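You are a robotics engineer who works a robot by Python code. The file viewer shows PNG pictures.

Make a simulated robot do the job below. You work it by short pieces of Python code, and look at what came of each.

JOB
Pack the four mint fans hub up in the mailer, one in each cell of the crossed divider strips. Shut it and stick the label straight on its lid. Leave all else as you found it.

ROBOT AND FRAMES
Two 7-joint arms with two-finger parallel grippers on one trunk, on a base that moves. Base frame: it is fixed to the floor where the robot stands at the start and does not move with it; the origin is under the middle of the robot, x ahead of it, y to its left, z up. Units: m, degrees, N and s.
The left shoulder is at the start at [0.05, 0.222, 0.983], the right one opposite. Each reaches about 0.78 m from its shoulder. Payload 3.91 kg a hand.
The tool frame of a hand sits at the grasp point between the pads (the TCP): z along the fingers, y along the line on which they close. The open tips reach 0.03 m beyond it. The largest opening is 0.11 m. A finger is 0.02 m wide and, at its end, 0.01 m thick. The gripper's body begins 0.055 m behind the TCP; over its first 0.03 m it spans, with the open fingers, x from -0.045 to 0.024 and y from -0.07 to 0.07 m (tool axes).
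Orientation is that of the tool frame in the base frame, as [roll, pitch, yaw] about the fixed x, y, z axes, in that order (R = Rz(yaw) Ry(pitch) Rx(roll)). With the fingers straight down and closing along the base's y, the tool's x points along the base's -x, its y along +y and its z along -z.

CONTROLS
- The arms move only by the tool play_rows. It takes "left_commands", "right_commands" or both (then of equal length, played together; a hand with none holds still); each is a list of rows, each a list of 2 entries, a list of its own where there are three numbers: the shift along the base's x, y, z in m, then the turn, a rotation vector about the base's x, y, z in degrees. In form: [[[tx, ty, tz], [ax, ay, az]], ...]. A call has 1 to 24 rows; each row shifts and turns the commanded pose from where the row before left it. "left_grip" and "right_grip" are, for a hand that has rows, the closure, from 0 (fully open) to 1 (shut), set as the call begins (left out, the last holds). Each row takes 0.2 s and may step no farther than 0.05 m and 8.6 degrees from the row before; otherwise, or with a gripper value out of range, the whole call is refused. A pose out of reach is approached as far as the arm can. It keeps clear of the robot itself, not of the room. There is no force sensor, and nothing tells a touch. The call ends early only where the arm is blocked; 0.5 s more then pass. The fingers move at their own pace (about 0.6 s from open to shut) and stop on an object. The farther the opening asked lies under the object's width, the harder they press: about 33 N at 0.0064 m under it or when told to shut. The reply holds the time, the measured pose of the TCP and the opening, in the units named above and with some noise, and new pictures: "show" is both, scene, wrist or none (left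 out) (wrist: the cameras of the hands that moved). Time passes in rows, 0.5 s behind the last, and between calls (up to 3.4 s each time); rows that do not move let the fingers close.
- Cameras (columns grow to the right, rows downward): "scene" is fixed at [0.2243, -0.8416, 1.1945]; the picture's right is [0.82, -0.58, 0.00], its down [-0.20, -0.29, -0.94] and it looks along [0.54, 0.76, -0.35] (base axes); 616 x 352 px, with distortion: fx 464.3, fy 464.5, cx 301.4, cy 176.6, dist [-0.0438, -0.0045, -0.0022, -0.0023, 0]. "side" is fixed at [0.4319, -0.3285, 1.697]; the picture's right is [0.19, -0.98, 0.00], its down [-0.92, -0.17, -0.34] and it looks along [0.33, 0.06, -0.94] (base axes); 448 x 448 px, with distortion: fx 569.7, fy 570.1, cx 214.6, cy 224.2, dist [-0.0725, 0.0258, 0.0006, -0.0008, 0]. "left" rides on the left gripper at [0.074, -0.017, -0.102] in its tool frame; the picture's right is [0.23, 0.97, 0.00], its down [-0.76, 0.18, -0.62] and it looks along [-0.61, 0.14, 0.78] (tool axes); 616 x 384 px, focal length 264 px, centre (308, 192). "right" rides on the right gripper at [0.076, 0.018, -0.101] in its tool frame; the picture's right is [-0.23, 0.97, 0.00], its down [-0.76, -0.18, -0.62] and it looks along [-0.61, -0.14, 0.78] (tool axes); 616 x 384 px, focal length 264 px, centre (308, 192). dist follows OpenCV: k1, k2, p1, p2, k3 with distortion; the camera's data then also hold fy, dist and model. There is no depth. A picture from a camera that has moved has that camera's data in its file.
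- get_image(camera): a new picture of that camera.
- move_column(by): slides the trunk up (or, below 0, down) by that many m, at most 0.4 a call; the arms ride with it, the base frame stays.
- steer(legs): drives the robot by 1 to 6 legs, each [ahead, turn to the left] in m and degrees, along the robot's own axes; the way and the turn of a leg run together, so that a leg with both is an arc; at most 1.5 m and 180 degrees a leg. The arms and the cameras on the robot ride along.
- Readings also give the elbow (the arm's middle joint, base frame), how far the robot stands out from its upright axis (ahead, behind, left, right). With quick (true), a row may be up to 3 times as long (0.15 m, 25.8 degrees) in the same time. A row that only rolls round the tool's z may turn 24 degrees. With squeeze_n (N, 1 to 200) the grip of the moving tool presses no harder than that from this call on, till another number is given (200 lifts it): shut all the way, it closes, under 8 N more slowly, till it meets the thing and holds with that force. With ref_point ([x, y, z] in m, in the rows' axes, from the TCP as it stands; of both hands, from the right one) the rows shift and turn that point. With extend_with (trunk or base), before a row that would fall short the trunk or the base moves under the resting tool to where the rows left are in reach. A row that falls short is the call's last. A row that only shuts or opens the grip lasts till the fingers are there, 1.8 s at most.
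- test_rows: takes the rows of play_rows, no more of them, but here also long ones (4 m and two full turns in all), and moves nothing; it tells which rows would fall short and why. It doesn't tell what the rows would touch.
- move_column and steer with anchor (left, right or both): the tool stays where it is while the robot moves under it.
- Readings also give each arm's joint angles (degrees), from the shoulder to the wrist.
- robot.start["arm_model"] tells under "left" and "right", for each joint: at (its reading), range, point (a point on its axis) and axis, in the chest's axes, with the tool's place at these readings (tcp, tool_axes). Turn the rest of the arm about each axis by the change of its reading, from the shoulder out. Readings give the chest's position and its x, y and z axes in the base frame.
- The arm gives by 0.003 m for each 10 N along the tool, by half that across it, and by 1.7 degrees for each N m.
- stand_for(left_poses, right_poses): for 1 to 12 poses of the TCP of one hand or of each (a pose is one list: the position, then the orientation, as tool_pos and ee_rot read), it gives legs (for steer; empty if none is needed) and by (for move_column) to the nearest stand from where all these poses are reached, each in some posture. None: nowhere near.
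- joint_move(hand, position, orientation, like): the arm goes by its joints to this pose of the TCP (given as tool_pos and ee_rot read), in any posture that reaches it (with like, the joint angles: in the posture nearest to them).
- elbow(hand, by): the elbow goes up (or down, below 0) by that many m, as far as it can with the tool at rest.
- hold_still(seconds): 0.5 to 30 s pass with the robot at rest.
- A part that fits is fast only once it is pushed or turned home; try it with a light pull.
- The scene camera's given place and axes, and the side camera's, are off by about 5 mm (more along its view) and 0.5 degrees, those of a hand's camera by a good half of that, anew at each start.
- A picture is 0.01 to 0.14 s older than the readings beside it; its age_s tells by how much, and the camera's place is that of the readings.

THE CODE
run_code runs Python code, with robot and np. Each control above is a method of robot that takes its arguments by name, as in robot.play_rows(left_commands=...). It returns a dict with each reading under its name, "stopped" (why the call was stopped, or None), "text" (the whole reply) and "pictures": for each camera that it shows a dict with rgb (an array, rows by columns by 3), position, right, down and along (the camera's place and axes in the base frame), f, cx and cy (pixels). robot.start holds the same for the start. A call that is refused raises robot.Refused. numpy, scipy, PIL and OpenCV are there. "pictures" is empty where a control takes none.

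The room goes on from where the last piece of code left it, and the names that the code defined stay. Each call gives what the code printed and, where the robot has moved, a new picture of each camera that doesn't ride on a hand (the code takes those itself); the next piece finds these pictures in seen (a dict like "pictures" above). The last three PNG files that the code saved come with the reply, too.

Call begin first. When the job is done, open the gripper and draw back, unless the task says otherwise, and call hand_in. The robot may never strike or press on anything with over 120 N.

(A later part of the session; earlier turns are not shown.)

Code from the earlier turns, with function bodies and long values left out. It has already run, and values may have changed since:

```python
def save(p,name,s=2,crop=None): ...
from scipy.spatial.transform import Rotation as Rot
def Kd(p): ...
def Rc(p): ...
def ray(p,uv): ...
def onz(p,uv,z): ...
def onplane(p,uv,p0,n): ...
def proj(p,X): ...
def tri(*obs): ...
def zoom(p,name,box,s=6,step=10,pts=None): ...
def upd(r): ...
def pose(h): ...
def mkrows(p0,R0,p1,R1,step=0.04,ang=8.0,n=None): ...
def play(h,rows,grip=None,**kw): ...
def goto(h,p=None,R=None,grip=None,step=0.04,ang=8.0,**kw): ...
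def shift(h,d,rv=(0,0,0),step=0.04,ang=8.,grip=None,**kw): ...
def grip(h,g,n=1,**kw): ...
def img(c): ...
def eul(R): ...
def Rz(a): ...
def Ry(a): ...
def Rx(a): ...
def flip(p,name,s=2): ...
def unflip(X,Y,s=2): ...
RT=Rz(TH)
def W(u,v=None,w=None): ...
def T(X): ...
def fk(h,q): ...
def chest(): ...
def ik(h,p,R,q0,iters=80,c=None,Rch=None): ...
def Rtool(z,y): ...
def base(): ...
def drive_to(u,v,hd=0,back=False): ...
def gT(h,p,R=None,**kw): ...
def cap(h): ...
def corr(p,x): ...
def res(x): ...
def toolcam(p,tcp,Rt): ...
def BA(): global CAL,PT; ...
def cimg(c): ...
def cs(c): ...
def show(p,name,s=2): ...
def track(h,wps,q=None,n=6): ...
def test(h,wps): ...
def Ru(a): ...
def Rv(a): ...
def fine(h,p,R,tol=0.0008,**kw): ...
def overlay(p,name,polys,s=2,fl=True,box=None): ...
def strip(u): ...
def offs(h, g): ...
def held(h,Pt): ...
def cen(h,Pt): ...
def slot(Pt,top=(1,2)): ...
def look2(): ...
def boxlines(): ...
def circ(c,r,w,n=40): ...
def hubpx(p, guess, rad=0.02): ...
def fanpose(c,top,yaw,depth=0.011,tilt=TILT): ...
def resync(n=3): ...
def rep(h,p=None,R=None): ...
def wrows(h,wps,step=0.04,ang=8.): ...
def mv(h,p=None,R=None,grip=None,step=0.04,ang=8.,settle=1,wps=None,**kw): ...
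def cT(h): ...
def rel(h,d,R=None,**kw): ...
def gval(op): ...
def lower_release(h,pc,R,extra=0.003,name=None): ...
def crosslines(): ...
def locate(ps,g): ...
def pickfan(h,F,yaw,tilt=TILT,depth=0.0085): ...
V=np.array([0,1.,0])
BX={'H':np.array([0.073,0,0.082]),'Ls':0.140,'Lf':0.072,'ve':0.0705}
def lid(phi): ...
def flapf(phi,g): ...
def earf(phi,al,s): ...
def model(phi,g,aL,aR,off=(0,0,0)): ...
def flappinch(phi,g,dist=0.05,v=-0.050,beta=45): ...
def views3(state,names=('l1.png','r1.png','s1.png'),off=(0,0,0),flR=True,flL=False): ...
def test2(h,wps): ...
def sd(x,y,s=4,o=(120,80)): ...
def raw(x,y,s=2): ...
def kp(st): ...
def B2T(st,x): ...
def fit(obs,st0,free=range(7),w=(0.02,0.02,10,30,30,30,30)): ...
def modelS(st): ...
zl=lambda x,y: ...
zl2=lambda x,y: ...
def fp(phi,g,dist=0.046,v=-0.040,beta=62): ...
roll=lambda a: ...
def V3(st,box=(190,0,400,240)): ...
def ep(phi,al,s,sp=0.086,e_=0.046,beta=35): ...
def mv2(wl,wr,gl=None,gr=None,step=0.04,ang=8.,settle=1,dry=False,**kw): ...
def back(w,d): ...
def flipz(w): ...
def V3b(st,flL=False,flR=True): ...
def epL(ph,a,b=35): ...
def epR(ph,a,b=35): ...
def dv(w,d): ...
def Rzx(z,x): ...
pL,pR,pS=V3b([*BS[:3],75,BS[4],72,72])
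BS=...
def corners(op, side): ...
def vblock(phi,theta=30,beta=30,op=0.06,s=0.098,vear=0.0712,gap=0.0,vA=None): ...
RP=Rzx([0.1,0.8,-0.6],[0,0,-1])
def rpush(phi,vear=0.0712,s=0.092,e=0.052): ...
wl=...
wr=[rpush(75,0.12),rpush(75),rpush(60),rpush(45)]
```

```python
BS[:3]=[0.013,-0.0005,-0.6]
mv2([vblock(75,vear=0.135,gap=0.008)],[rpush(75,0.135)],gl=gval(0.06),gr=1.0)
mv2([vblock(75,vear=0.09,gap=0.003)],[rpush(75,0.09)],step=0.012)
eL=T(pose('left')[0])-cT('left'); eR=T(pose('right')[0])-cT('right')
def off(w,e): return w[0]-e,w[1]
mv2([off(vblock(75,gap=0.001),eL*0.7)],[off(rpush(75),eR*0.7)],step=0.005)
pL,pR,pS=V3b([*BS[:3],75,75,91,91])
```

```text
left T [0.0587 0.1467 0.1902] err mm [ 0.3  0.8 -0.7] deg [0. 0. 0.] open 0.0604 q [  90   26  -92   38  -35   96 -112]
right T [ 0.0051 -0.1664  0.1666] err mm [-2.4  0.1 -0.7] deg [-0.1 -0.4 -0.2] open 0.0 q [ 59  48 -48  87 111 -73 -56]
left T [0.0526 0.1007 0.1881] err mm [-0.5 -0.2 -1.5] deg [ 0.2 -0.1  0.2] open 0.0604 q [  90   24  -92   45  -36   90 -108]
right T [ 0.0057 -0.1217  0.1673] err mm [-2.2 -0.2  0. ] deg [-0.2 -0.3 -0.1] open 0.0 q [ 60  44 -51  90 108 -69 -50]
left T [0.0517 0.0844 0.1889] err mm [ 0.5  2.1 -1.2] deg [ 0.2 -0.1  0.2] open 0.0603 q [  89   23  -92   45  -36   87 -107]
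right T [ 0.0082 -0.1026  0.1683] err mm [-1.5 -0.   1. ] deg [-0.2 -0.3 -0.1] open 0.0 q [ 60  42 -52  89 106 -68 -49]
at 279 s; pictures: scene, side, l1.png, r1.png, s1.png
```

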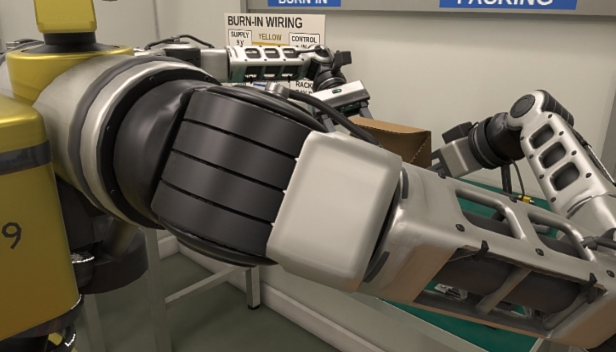

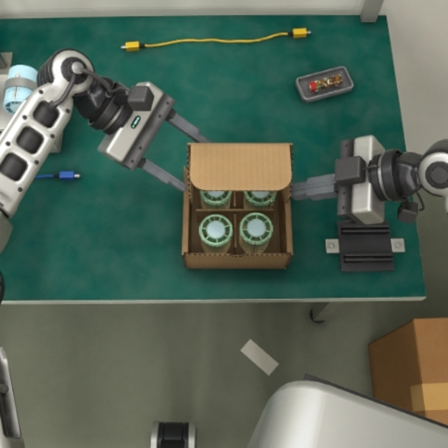

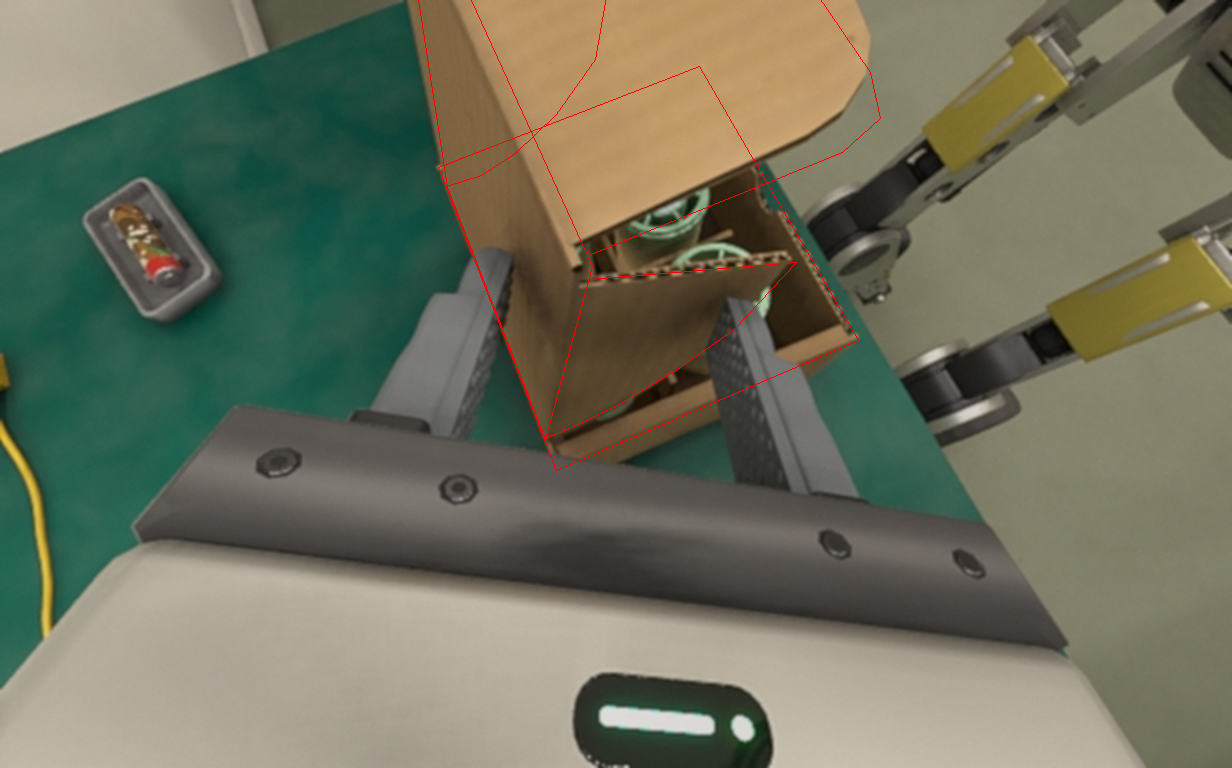

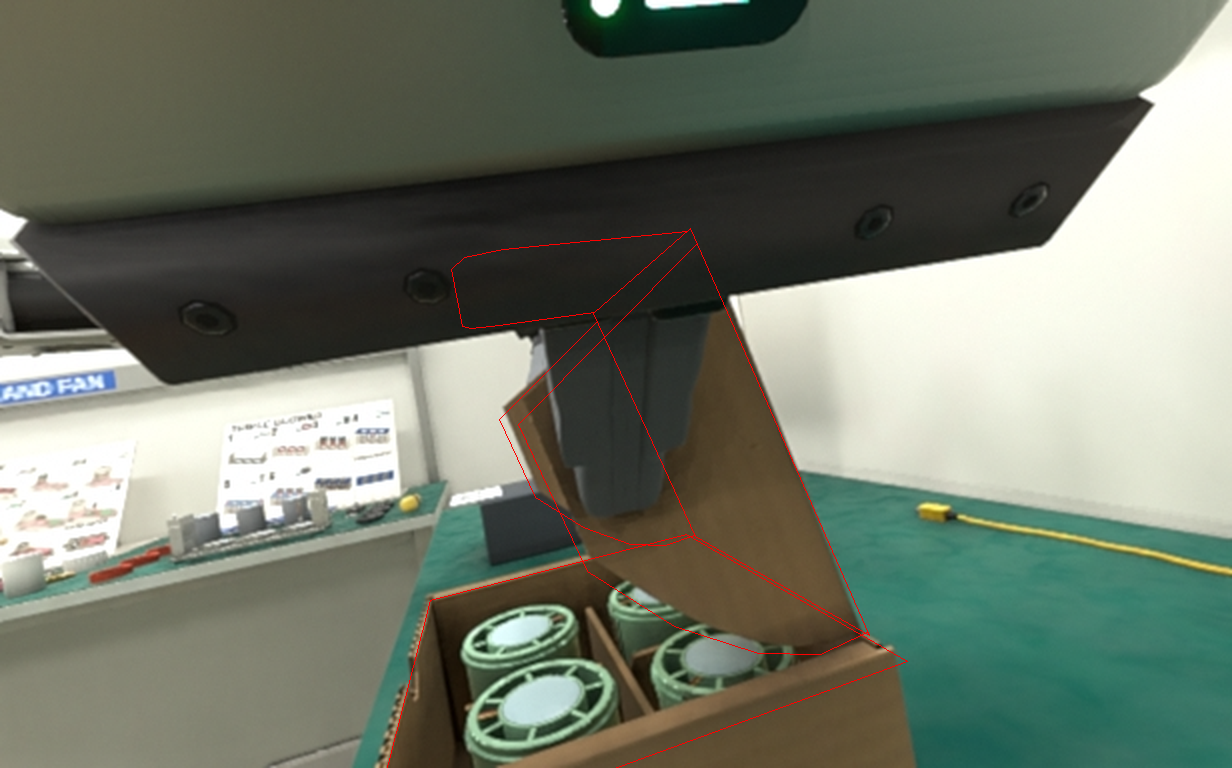

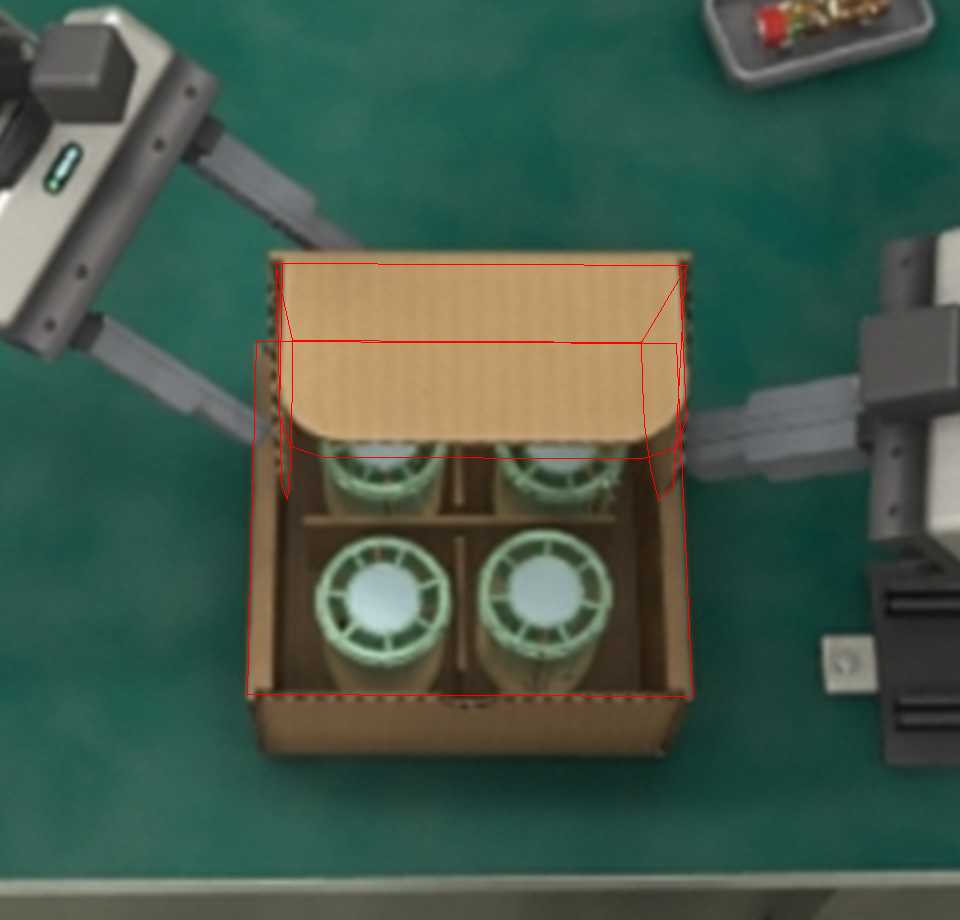

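```python
eL=T(pose('left')[0])-cT('left'); eR=T(pose('right')[0])-cT('right')
phs=np.arange(73,42,-2.)
mv2([off(vblock(f,vear=0.0705),eL*0.7) for f in phs],[off(rpush(f,0.0705),eR*0.7) for f in phs])
pL,pR,pS=V3b([*BS[:3],43,73,91,91])
```

```text
left T [-0.0027  0.0812  0.1519] err mm [-1.5  0.7 -1.5] deg [-0.1 -0.   0.3] open 0.0609 q [  88   46  -92   92  -55   50 -110]
right T [-0.0207 -0.1033  0.1169] err mm [-1.2 -1.6  1. ] deg [-0.2 -0.3 -0.1] open 0.0 q [ 53  45 -53  96 104 -62 -50]
at 283 s; pictures: scene, side, l1.png, r1.png, s1.png
```

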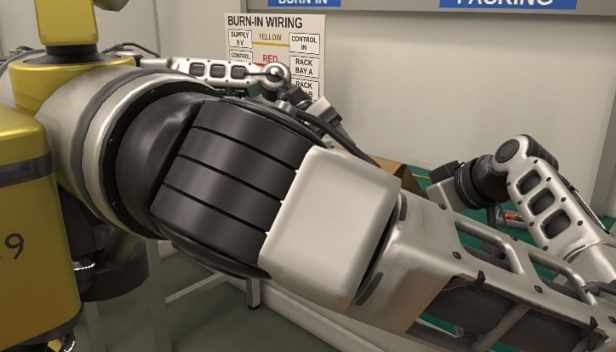

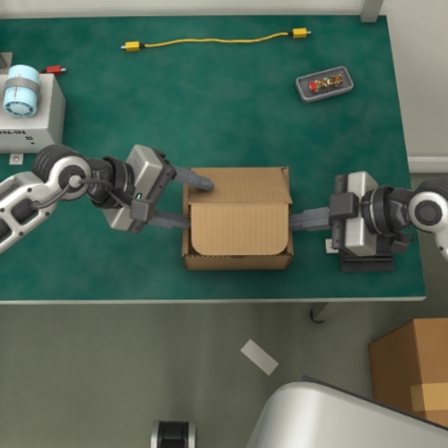

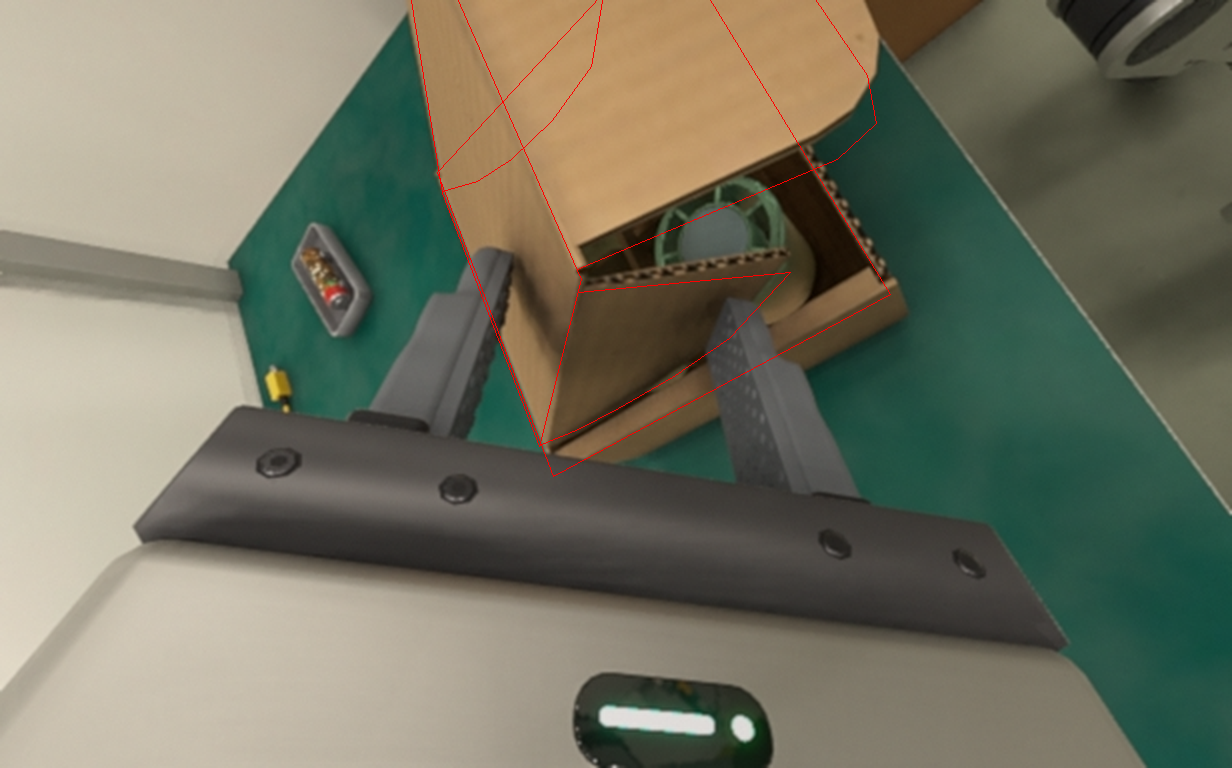

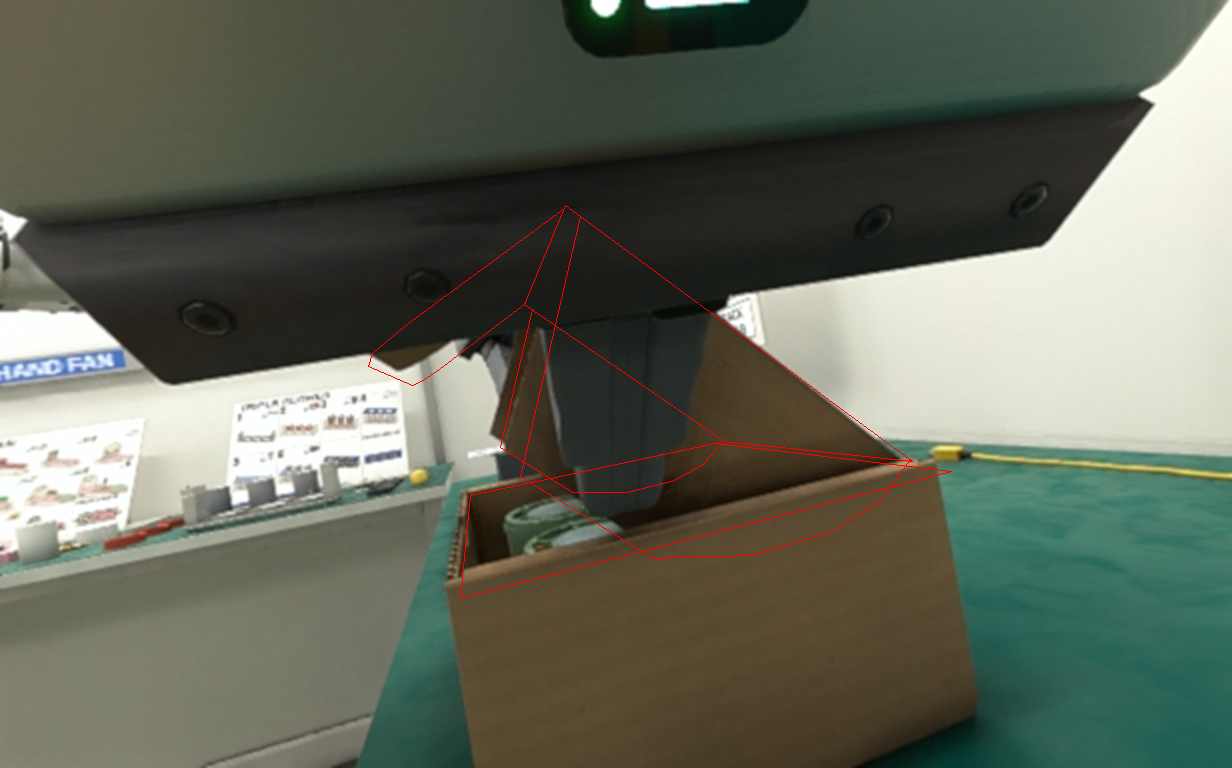

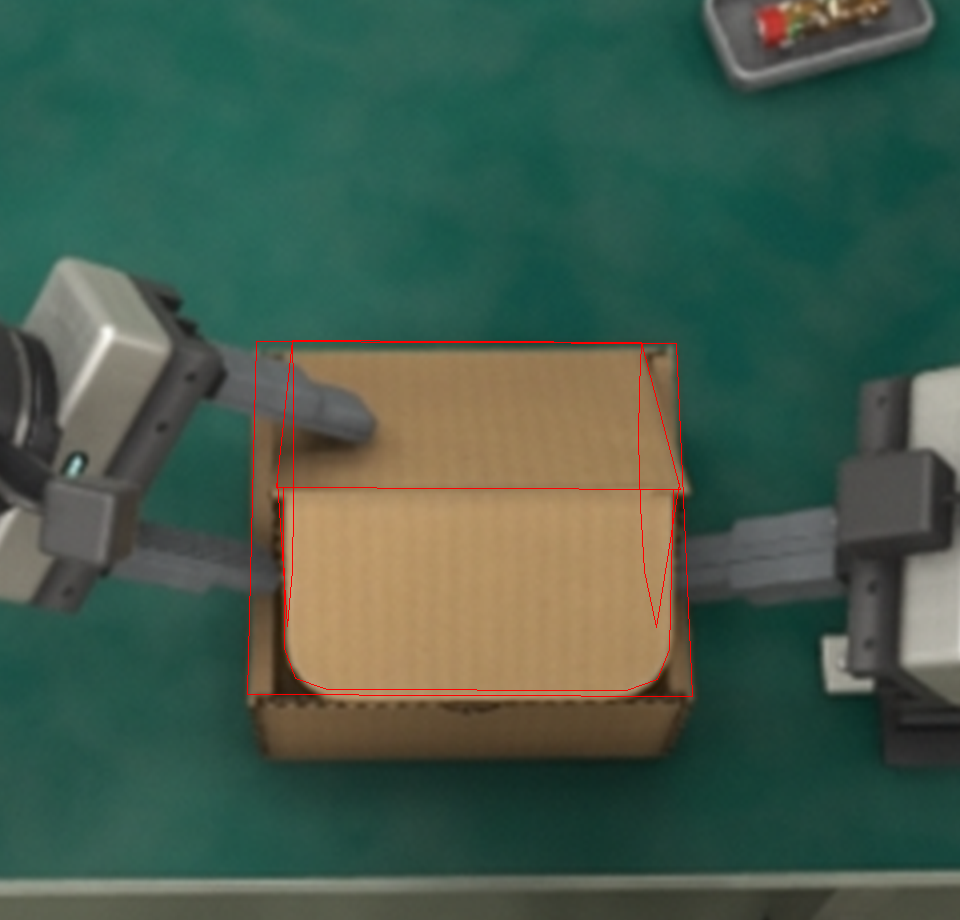

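```python
BX['H']=np.array([0.074,0,0.085]); BS[:3]=[0.011,-0.0005,-0.5]
def boxlines():
    a,b,h=0.0745,0.085,0.0835
    return [[(-a,-b,h),(-a,b,h),(a,b,h),(a,-b,h),(-a,-b,h)]]
rel('right',[0,-0.04,0.01],step=0.015)
print(cT('left'),vblock(42)[0],vblock(41)[0])
d,m=lid(42)
wl=[vblock(41,vear=0.074)]+[vblock(41-2*t,30+40*t,30+5*t,vA=0.044) for t in(0.25,0.5,0.75,1)]
track('left',wl+[vblock(25,70,35,vA=0.044),vblock(0,70,35,vA=0.044)])
for w in wl+[vblock(25,70,35,vA=0.044),vblock(0,70,35,vA=0.044)]:
    Rm=RT.inv().as_matrix()@w[1].as_matrix()
    print([np.round((corners(0.06,sg)@Rm.T+w[0]).min(0),3) for sg in(1,-1)],[np.round((corners(0.06,sg)@Rm.T+w[0]).mean(0),3) for sg in(1,-1)])
```

```text
right T [-0.0217 -0.1426  0.1265] err mm [-2.2 -0.9  0.6] deg [-0.3 -0.3 -0.2] open 0.0 q [ 52  50 -49  95 108 -66 -54]
[-0.0013  0.0805  0.1534] [-0.0043  0.0827  0.1539] [-0.0055  0.0827  0.1523]
left [-0.0054  0.0855  0.1523] [  88.   47.  -92.   94.  -56.   49. -110.] err 0.0 elbow [-0.23  0.43  0.3 ]
left [-0.0017  0.0865  0.1575] [  92.   43.  -94.   91.  -59.   57. -111.] err 0.0001 elbow [-0.21  0.41  0.31]
left [0.002  0.0863 0.1627] [  96.   38.  -96.   87.  -61.   64. -113.] err 0.0001 elbow [-0.2   0.39  0.33]
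left [0.0055 0.0848 0.1679] [  99.   33.  -98.   83.  -64.   71. -116.] err 0.0001 elbow [-0.19  0.37  0.35]
left [0.0086 0.0821 0.1728] [ 102.   28. -100.   80.  -67.   77. -119.] err 0.0001 elbow [-0.18  0.35  0.36]
left [-0.0104  0.0822  0.1516] [ 104.   35. -104.   99.  -82.   63. -108.] err 0.0 elbow [-0.2   0.38  0.36]
left [-0.0295  0.0824  0.1047] [ 100.   40. -113.  120. -131.   53.  -76.] err 0.0 elbow [-0.21  0.4   0.34]
[array([-0.034,  0.074,  0.103]), array([0.006, 0.038, 0.149])] [array([-0.023,  0.081,  0.11 ]), array([0.017, 0.045, 0.156])]
[array([-0.029,  0.082,  0.109]), array([0.005, 0.037, 0.149])] [array([-0.018,  0.09 ,  0.114]), array([0.016, 0.044, 0.155])]
[array([-0.024,  0.09 ,  0.116]), array([0.005, 0.036, 0.15 ])] [array([-0.012,  0.097,  0.12 ]), array([0.016, 0.043, 0.155])]
[array([-0.017,  0.096,  0.124]), array([0.004, 0.035, 0.151])] [array([-0.006,  0.103,  0.127]), array([0.015, 0.042, 0.154])]
[array([-0.011,  0.1  ,  0.132]), array([0.004, 0.034, 0.151])] [array([0.   , 0.107, 0.135]), array([0.015, 0.041, 0.153])]
[array([-0.02,  0.1 ,  0.11]), array([-0.01 ,  0.034,  0.131])] [array([-0.009,  0.107,  0.113]), array([0.   , 0.041, 0.134])]
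[array([-0.02 ,  0.1  ,  0.063]), array([-0.021,  0.034,  0.087])] [array([-0.012,  0.107,  0.07 ]), array([-0.013,  0.041,  0.094])]
at 284 s; pictures: scene, side
```

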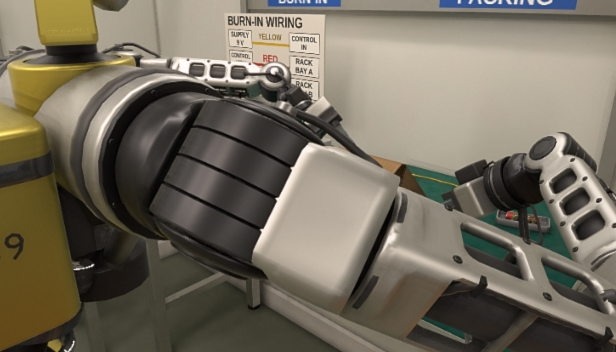

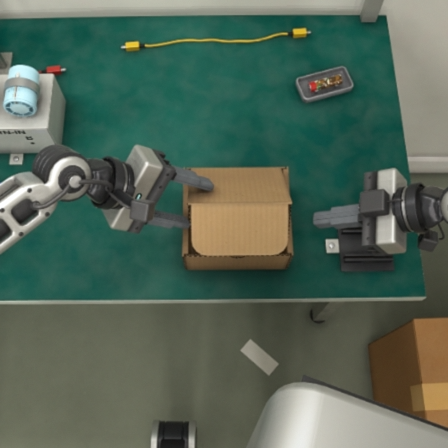

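```python
mv('left',wps=wl,step=0.01,ang=4)
VB=lambda f,**k: vblock(f,70,35,vA=0.044,**k)
RF=Rzx([0.55,0.78,-0.3],[0,0,-1])
def fpush(phi,g,dist=0.046,v=-0.025,gap=0.0,R=None):
    R=R or RF
    c,a,n=flapf(phi,g); Rm=RT.inv().as_matrix()@R.as_matrix()
    Cn=np.vstack([corners(0,1),corners(0,-1)])@Rm.T; k=np.argmax(Cn@n)
    ctr=Cn.mean(0); ctr=ctr+n*((Cn[k]-ctr)@n)
    return B2T(BS,c+a*dist+v*V-n*(0.0015+gap)-ctr),R
wr=[([-0.08,-0.14,0.17],RF),fpush(39,73,gap=0.015)]
print(wr[1][0],fpush(39,106)[0],fpush(25,106)[0])
track('right',wr+[fpush(39,106),fpush(25,106)])
mv('right',wps=wr)
pL,pR,pS=V3b([*BS[:3],39,73,88,88])
```

```text
left T [0.0075 0.0822 0.1714] err mm [-1.1  0.1 -1.4] deg [ 0.1 -0.2 -0.1] open 0.0601 q [ 102   28 -100   80  -66   77 -119]
[-0.0953 -0.048   0.1802] [-0.0697 -0.0482  0.1447] [-0.0766 -0.0481  0.1097]
right [-0.08 -0.14  0.17] [ 34.  71. -45. 129.  86. -20. -15.] err 0.0001 elbow [-0.38 -0.5   0.22]
right [-0.0953 -0.048   0.1802] [ 34.  50. -45. 134.  48. -39.  16.] err 0.0 elbow [-0.33 -0.44  0.15]
right [-0.0697 -0.0482  0.1447] [ 34.  49. -49. 127.  49. -32.  10.] err 0.0001 elbow [-0.33 -0.43  0.14]
right [-0.0766 -0.0481  0.1097] [ 29.  49. -50. 125.  45. -27.   8.] err 0.0001 elbow [-0.34 -0.43  0.13]
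right T [-0.0976 -0.049   0.1807] err mm [-2.3 -1.   0.5] deg [-0.3 -0.1 -0.3] open 0.0 q [ 35  51 -45 135  47 -39  17]
at 289 s; pictures: scene, side, l1.png, r1.png, s1.png
```

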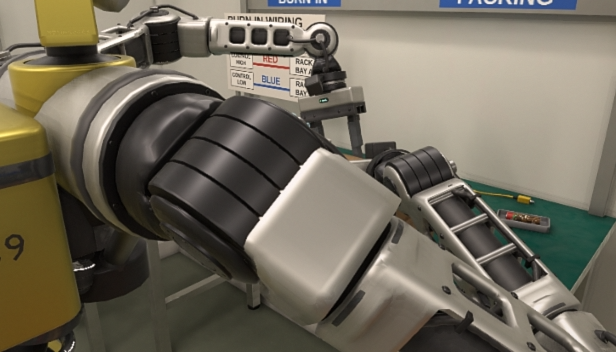

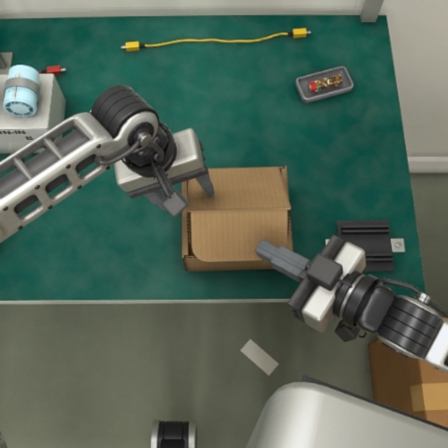

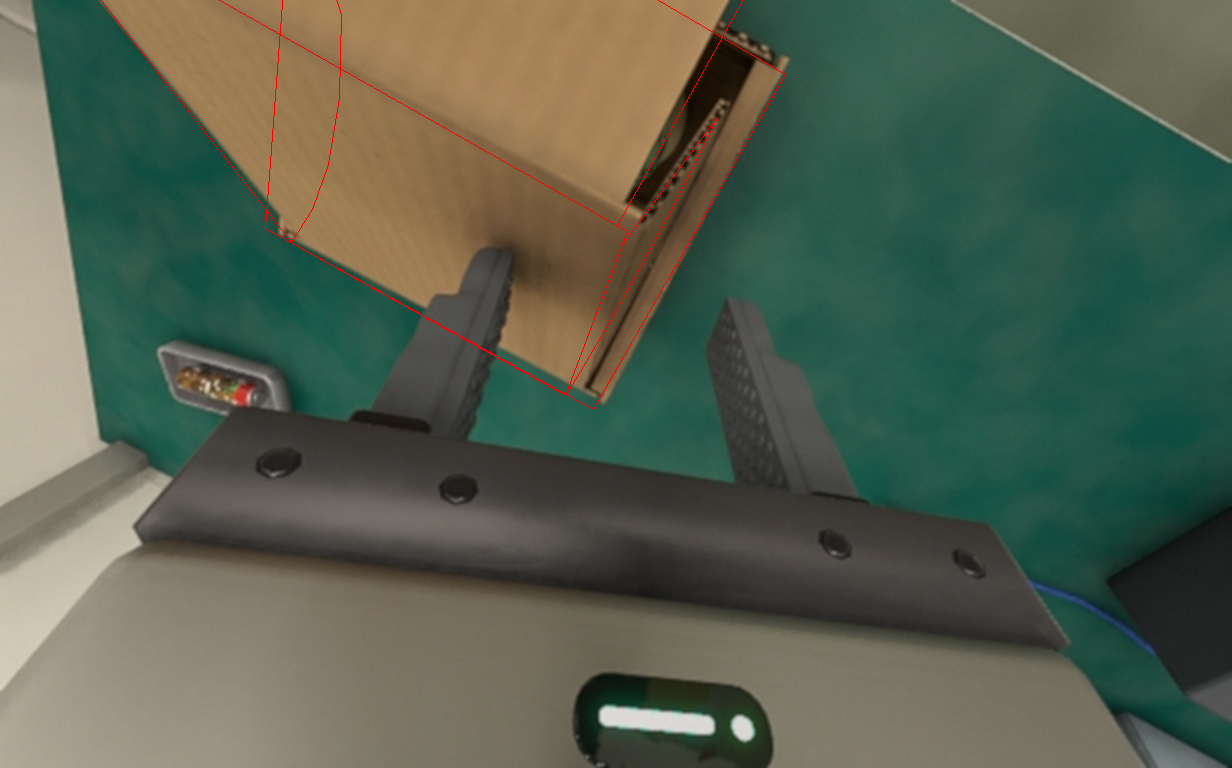

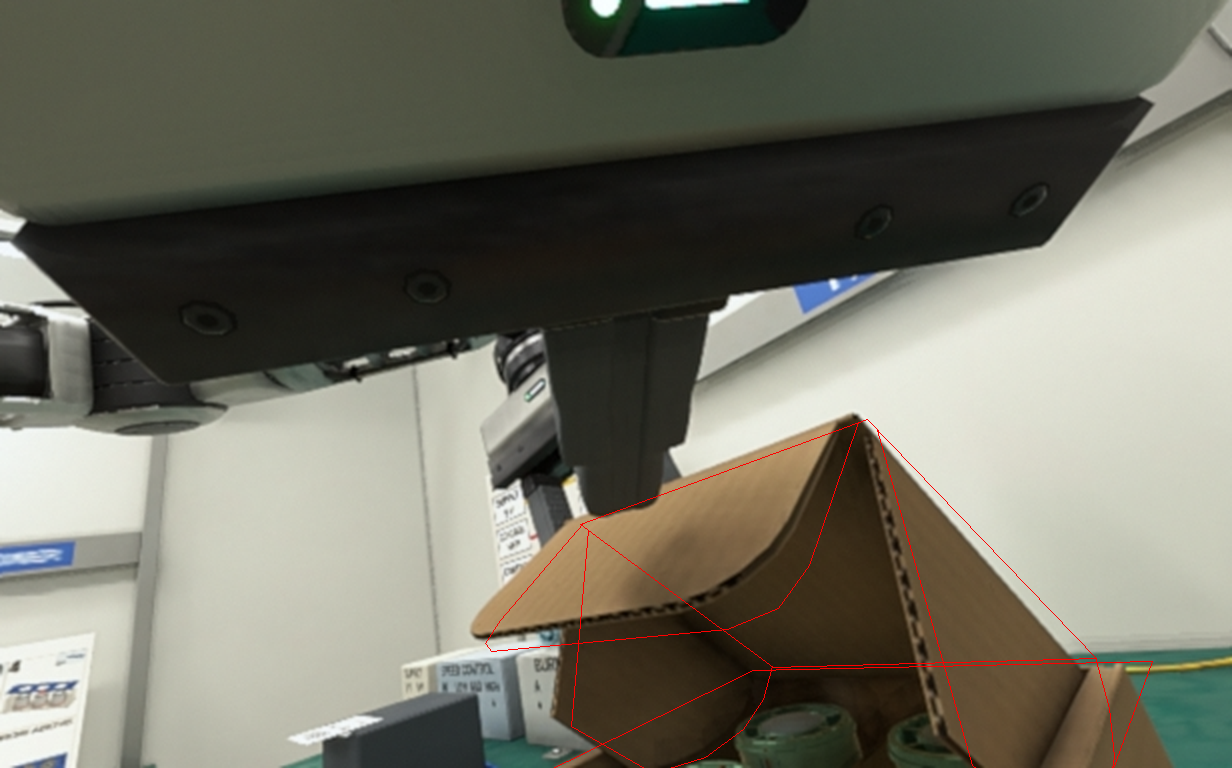

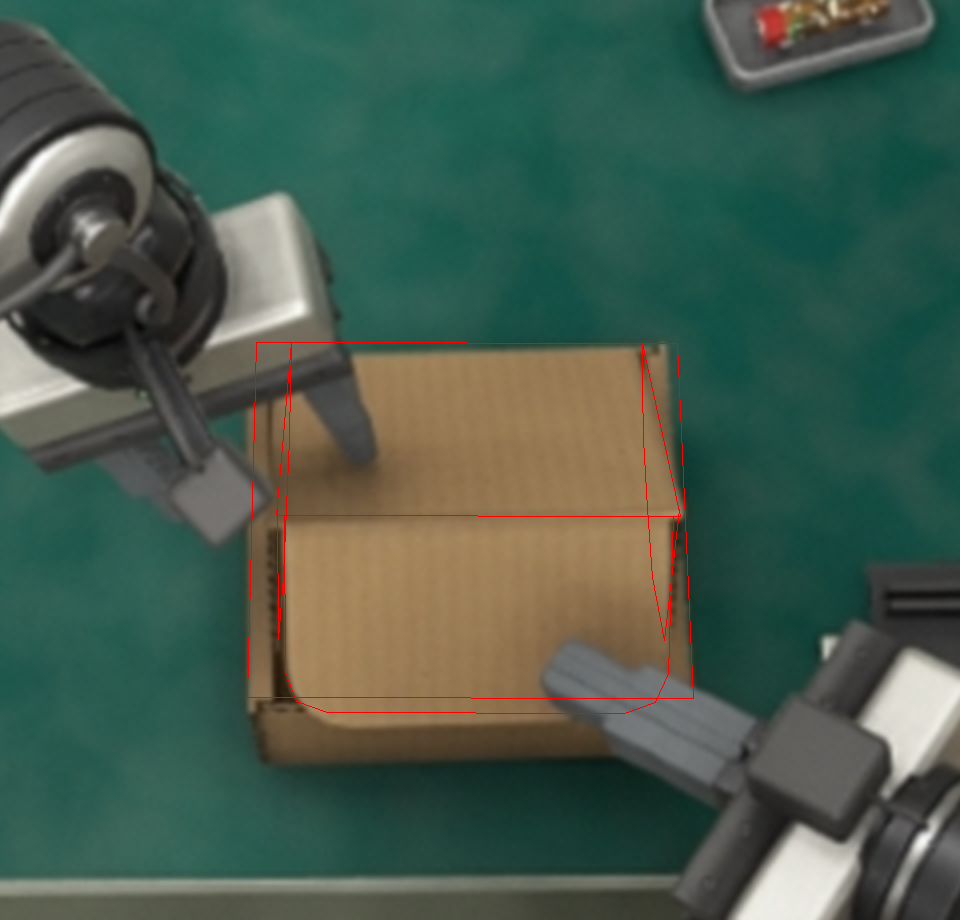

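```python
def kp(st):
    du,dv,yw,phi,g,aL,aR=st
    d,m=lid(phi); c,a,n=flapf(phi,g); K={}
    for s,nm,al in((1,'L',aL),(-1,'R',aR)):
        K['F'+nm+'t']=np.array([-0.0745,s*0.085,0.0835]); K['F'+nm+'b']=np.array([-0.0745,s*0.085,0.003]); K['B'+nm+'t']=np.array([0.0745,s*0.085,0.0835]); K['B'+nm+'b']=np.array([0.0745,s*0.085,0.003])
        K['lid'+nm]=c+s*0.073*V; K['flap'+nm]=c+s*0.048*V+a*BX['Lf']
        o,d,e,_=earf(phi,al,s); K['ear'+nm]=o+d*0.109+e*0.072; K['ear'+nm+'2']=o+d*0.063+e*0.072
    K['flapC']=c+a*BX['Lf']; K['lidC']=c
    return {k:B2T(st,x) for k,x in K.items()}
BS=fit([(pS,{'FLt':sd(247,710),'FLb':sd(260,763),'BRt':sd(668,343),'flapC':sd(478,725),'lidR':sd(684,516)}),
 (pL,{'FLt':raw(789,60),'BLt':raw(604,403),'BRt':raw(279,229),'lidL':raw(641,215),'earL':raw(724,102)}),
 (pR,{'BRt':unflip(1124,663),'lidR':unflip(855,415),'flapL':unflip(482,636),'flapR':unflip(690,603),'earR':unflip(938,735),'earL':unflip(555,715)})],[*BS[:3],39,73,88,88])
eR=T(pose('right')[0])-cT('right')
mv('right',wps=[off(fpush(39,g,gap=0.003*(g<75)),eR*0.7) for g in range(70,101,3)])
pL,pR,pS=V3b([*BS[:3],39,100,88,88])
```

```text
state [ 0.007   0.0021  1.1215 40.5578 71.3852 88.6738 91.0392] max res 6.9
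right T [-0.0758 -0.0485  0.1483] err mm [-0.7 -1.2  0.4] deg [-0.1 -0.   0.1] open 0.0 q [ 34  49 -49 128  48 -33  12]
at 291 s; pictures: scene, side, l1.png, r1.png, s1.png
```

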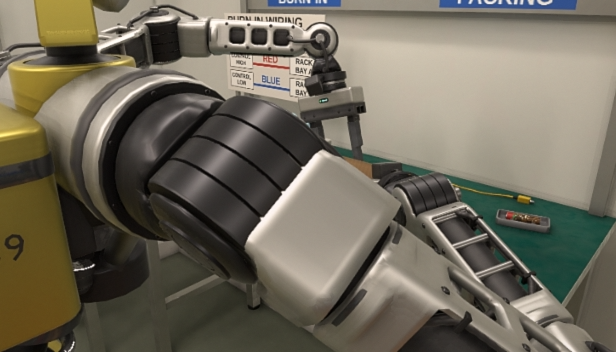

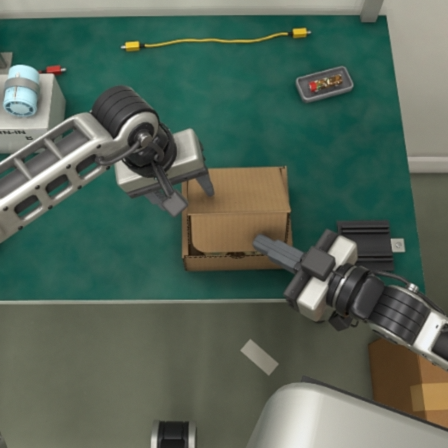

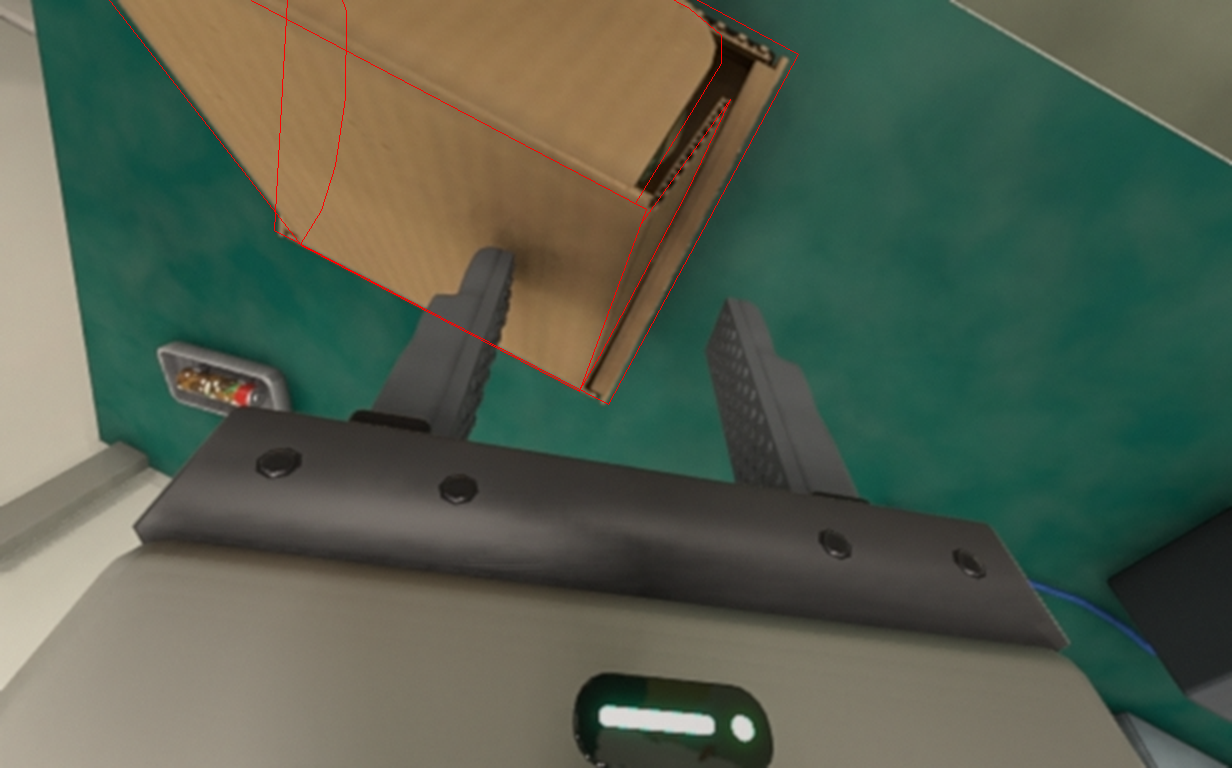

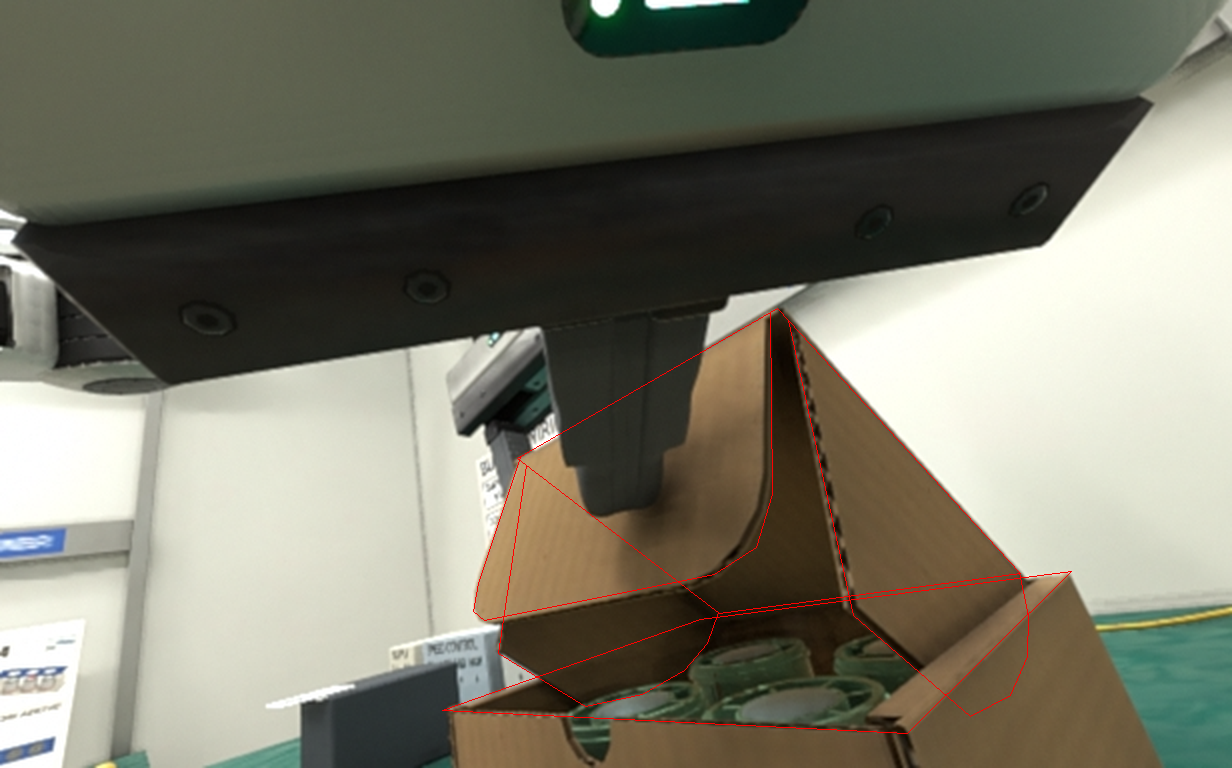

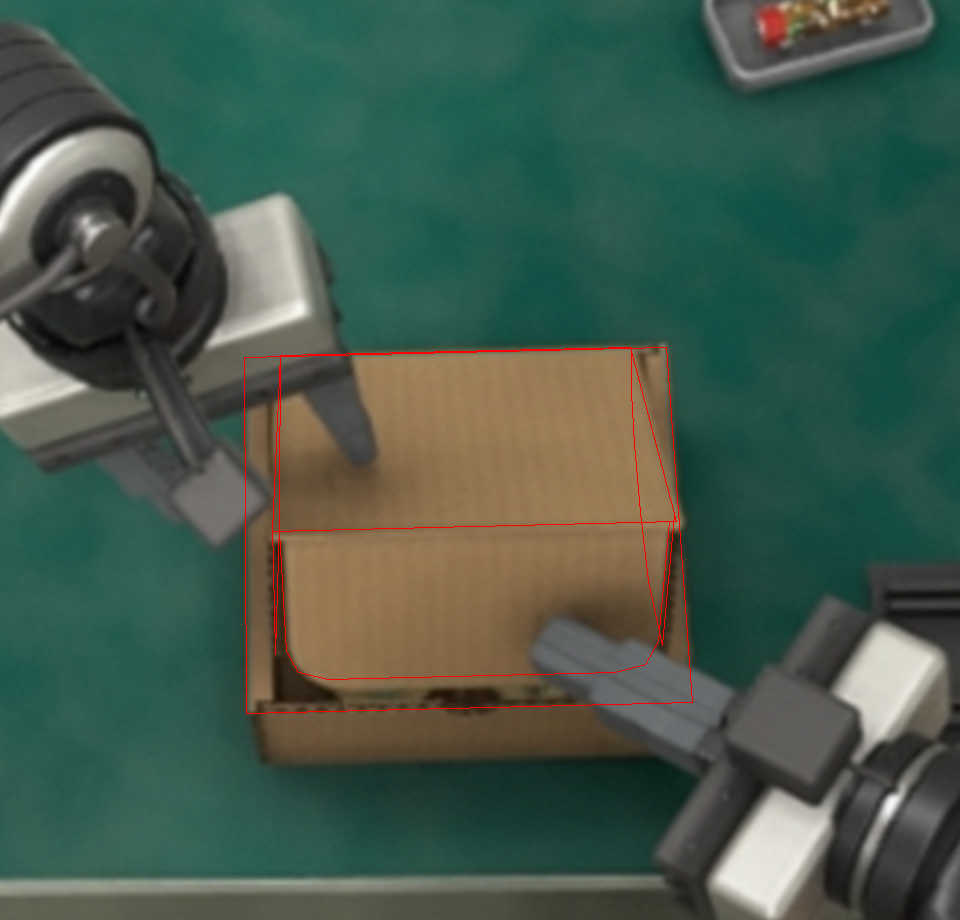

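```python
eL=T(pose('left')[0])-cT('left'); eR=T(pose('right')[0])-cT('right')
print(cT('left'),VB(39)[0])
path=[(38.5-6*t,101+6*t) for t in np.linspace(0,1,6)[1:]]
mv2([off(VB(f),eL*0.7) for f,g in path],[off(fpush(f,g),eR*0.7) for f,g in path])
pL,pR,pS=V3b([*BS[:3],32.5,107,88,88])
overlay(pR,'r1.png',[],s=6,box=(200,140,460,384))
```

```text
[0.0086 0.0821 0.1728] [0.0023 0.0845 0.1728]
left T [-0.0073  0.0855  0.1632] err mm [-0.9  1.4 -1.6] deg [-0.2 -0.2  0.2] open 0.06 q [ 104   33 -102   92  -73   69 -111]
right T [-0.0777 -0.049   0.1277] err mm [-2.6 -2.  -0.2] deg [-0.1 -0.1 -0.1] open 0.0 q [ 31  49 -50 127  46 -30  10]
at 293 s; pictures: scene, side, l1.png, s1.png, r1.png
```

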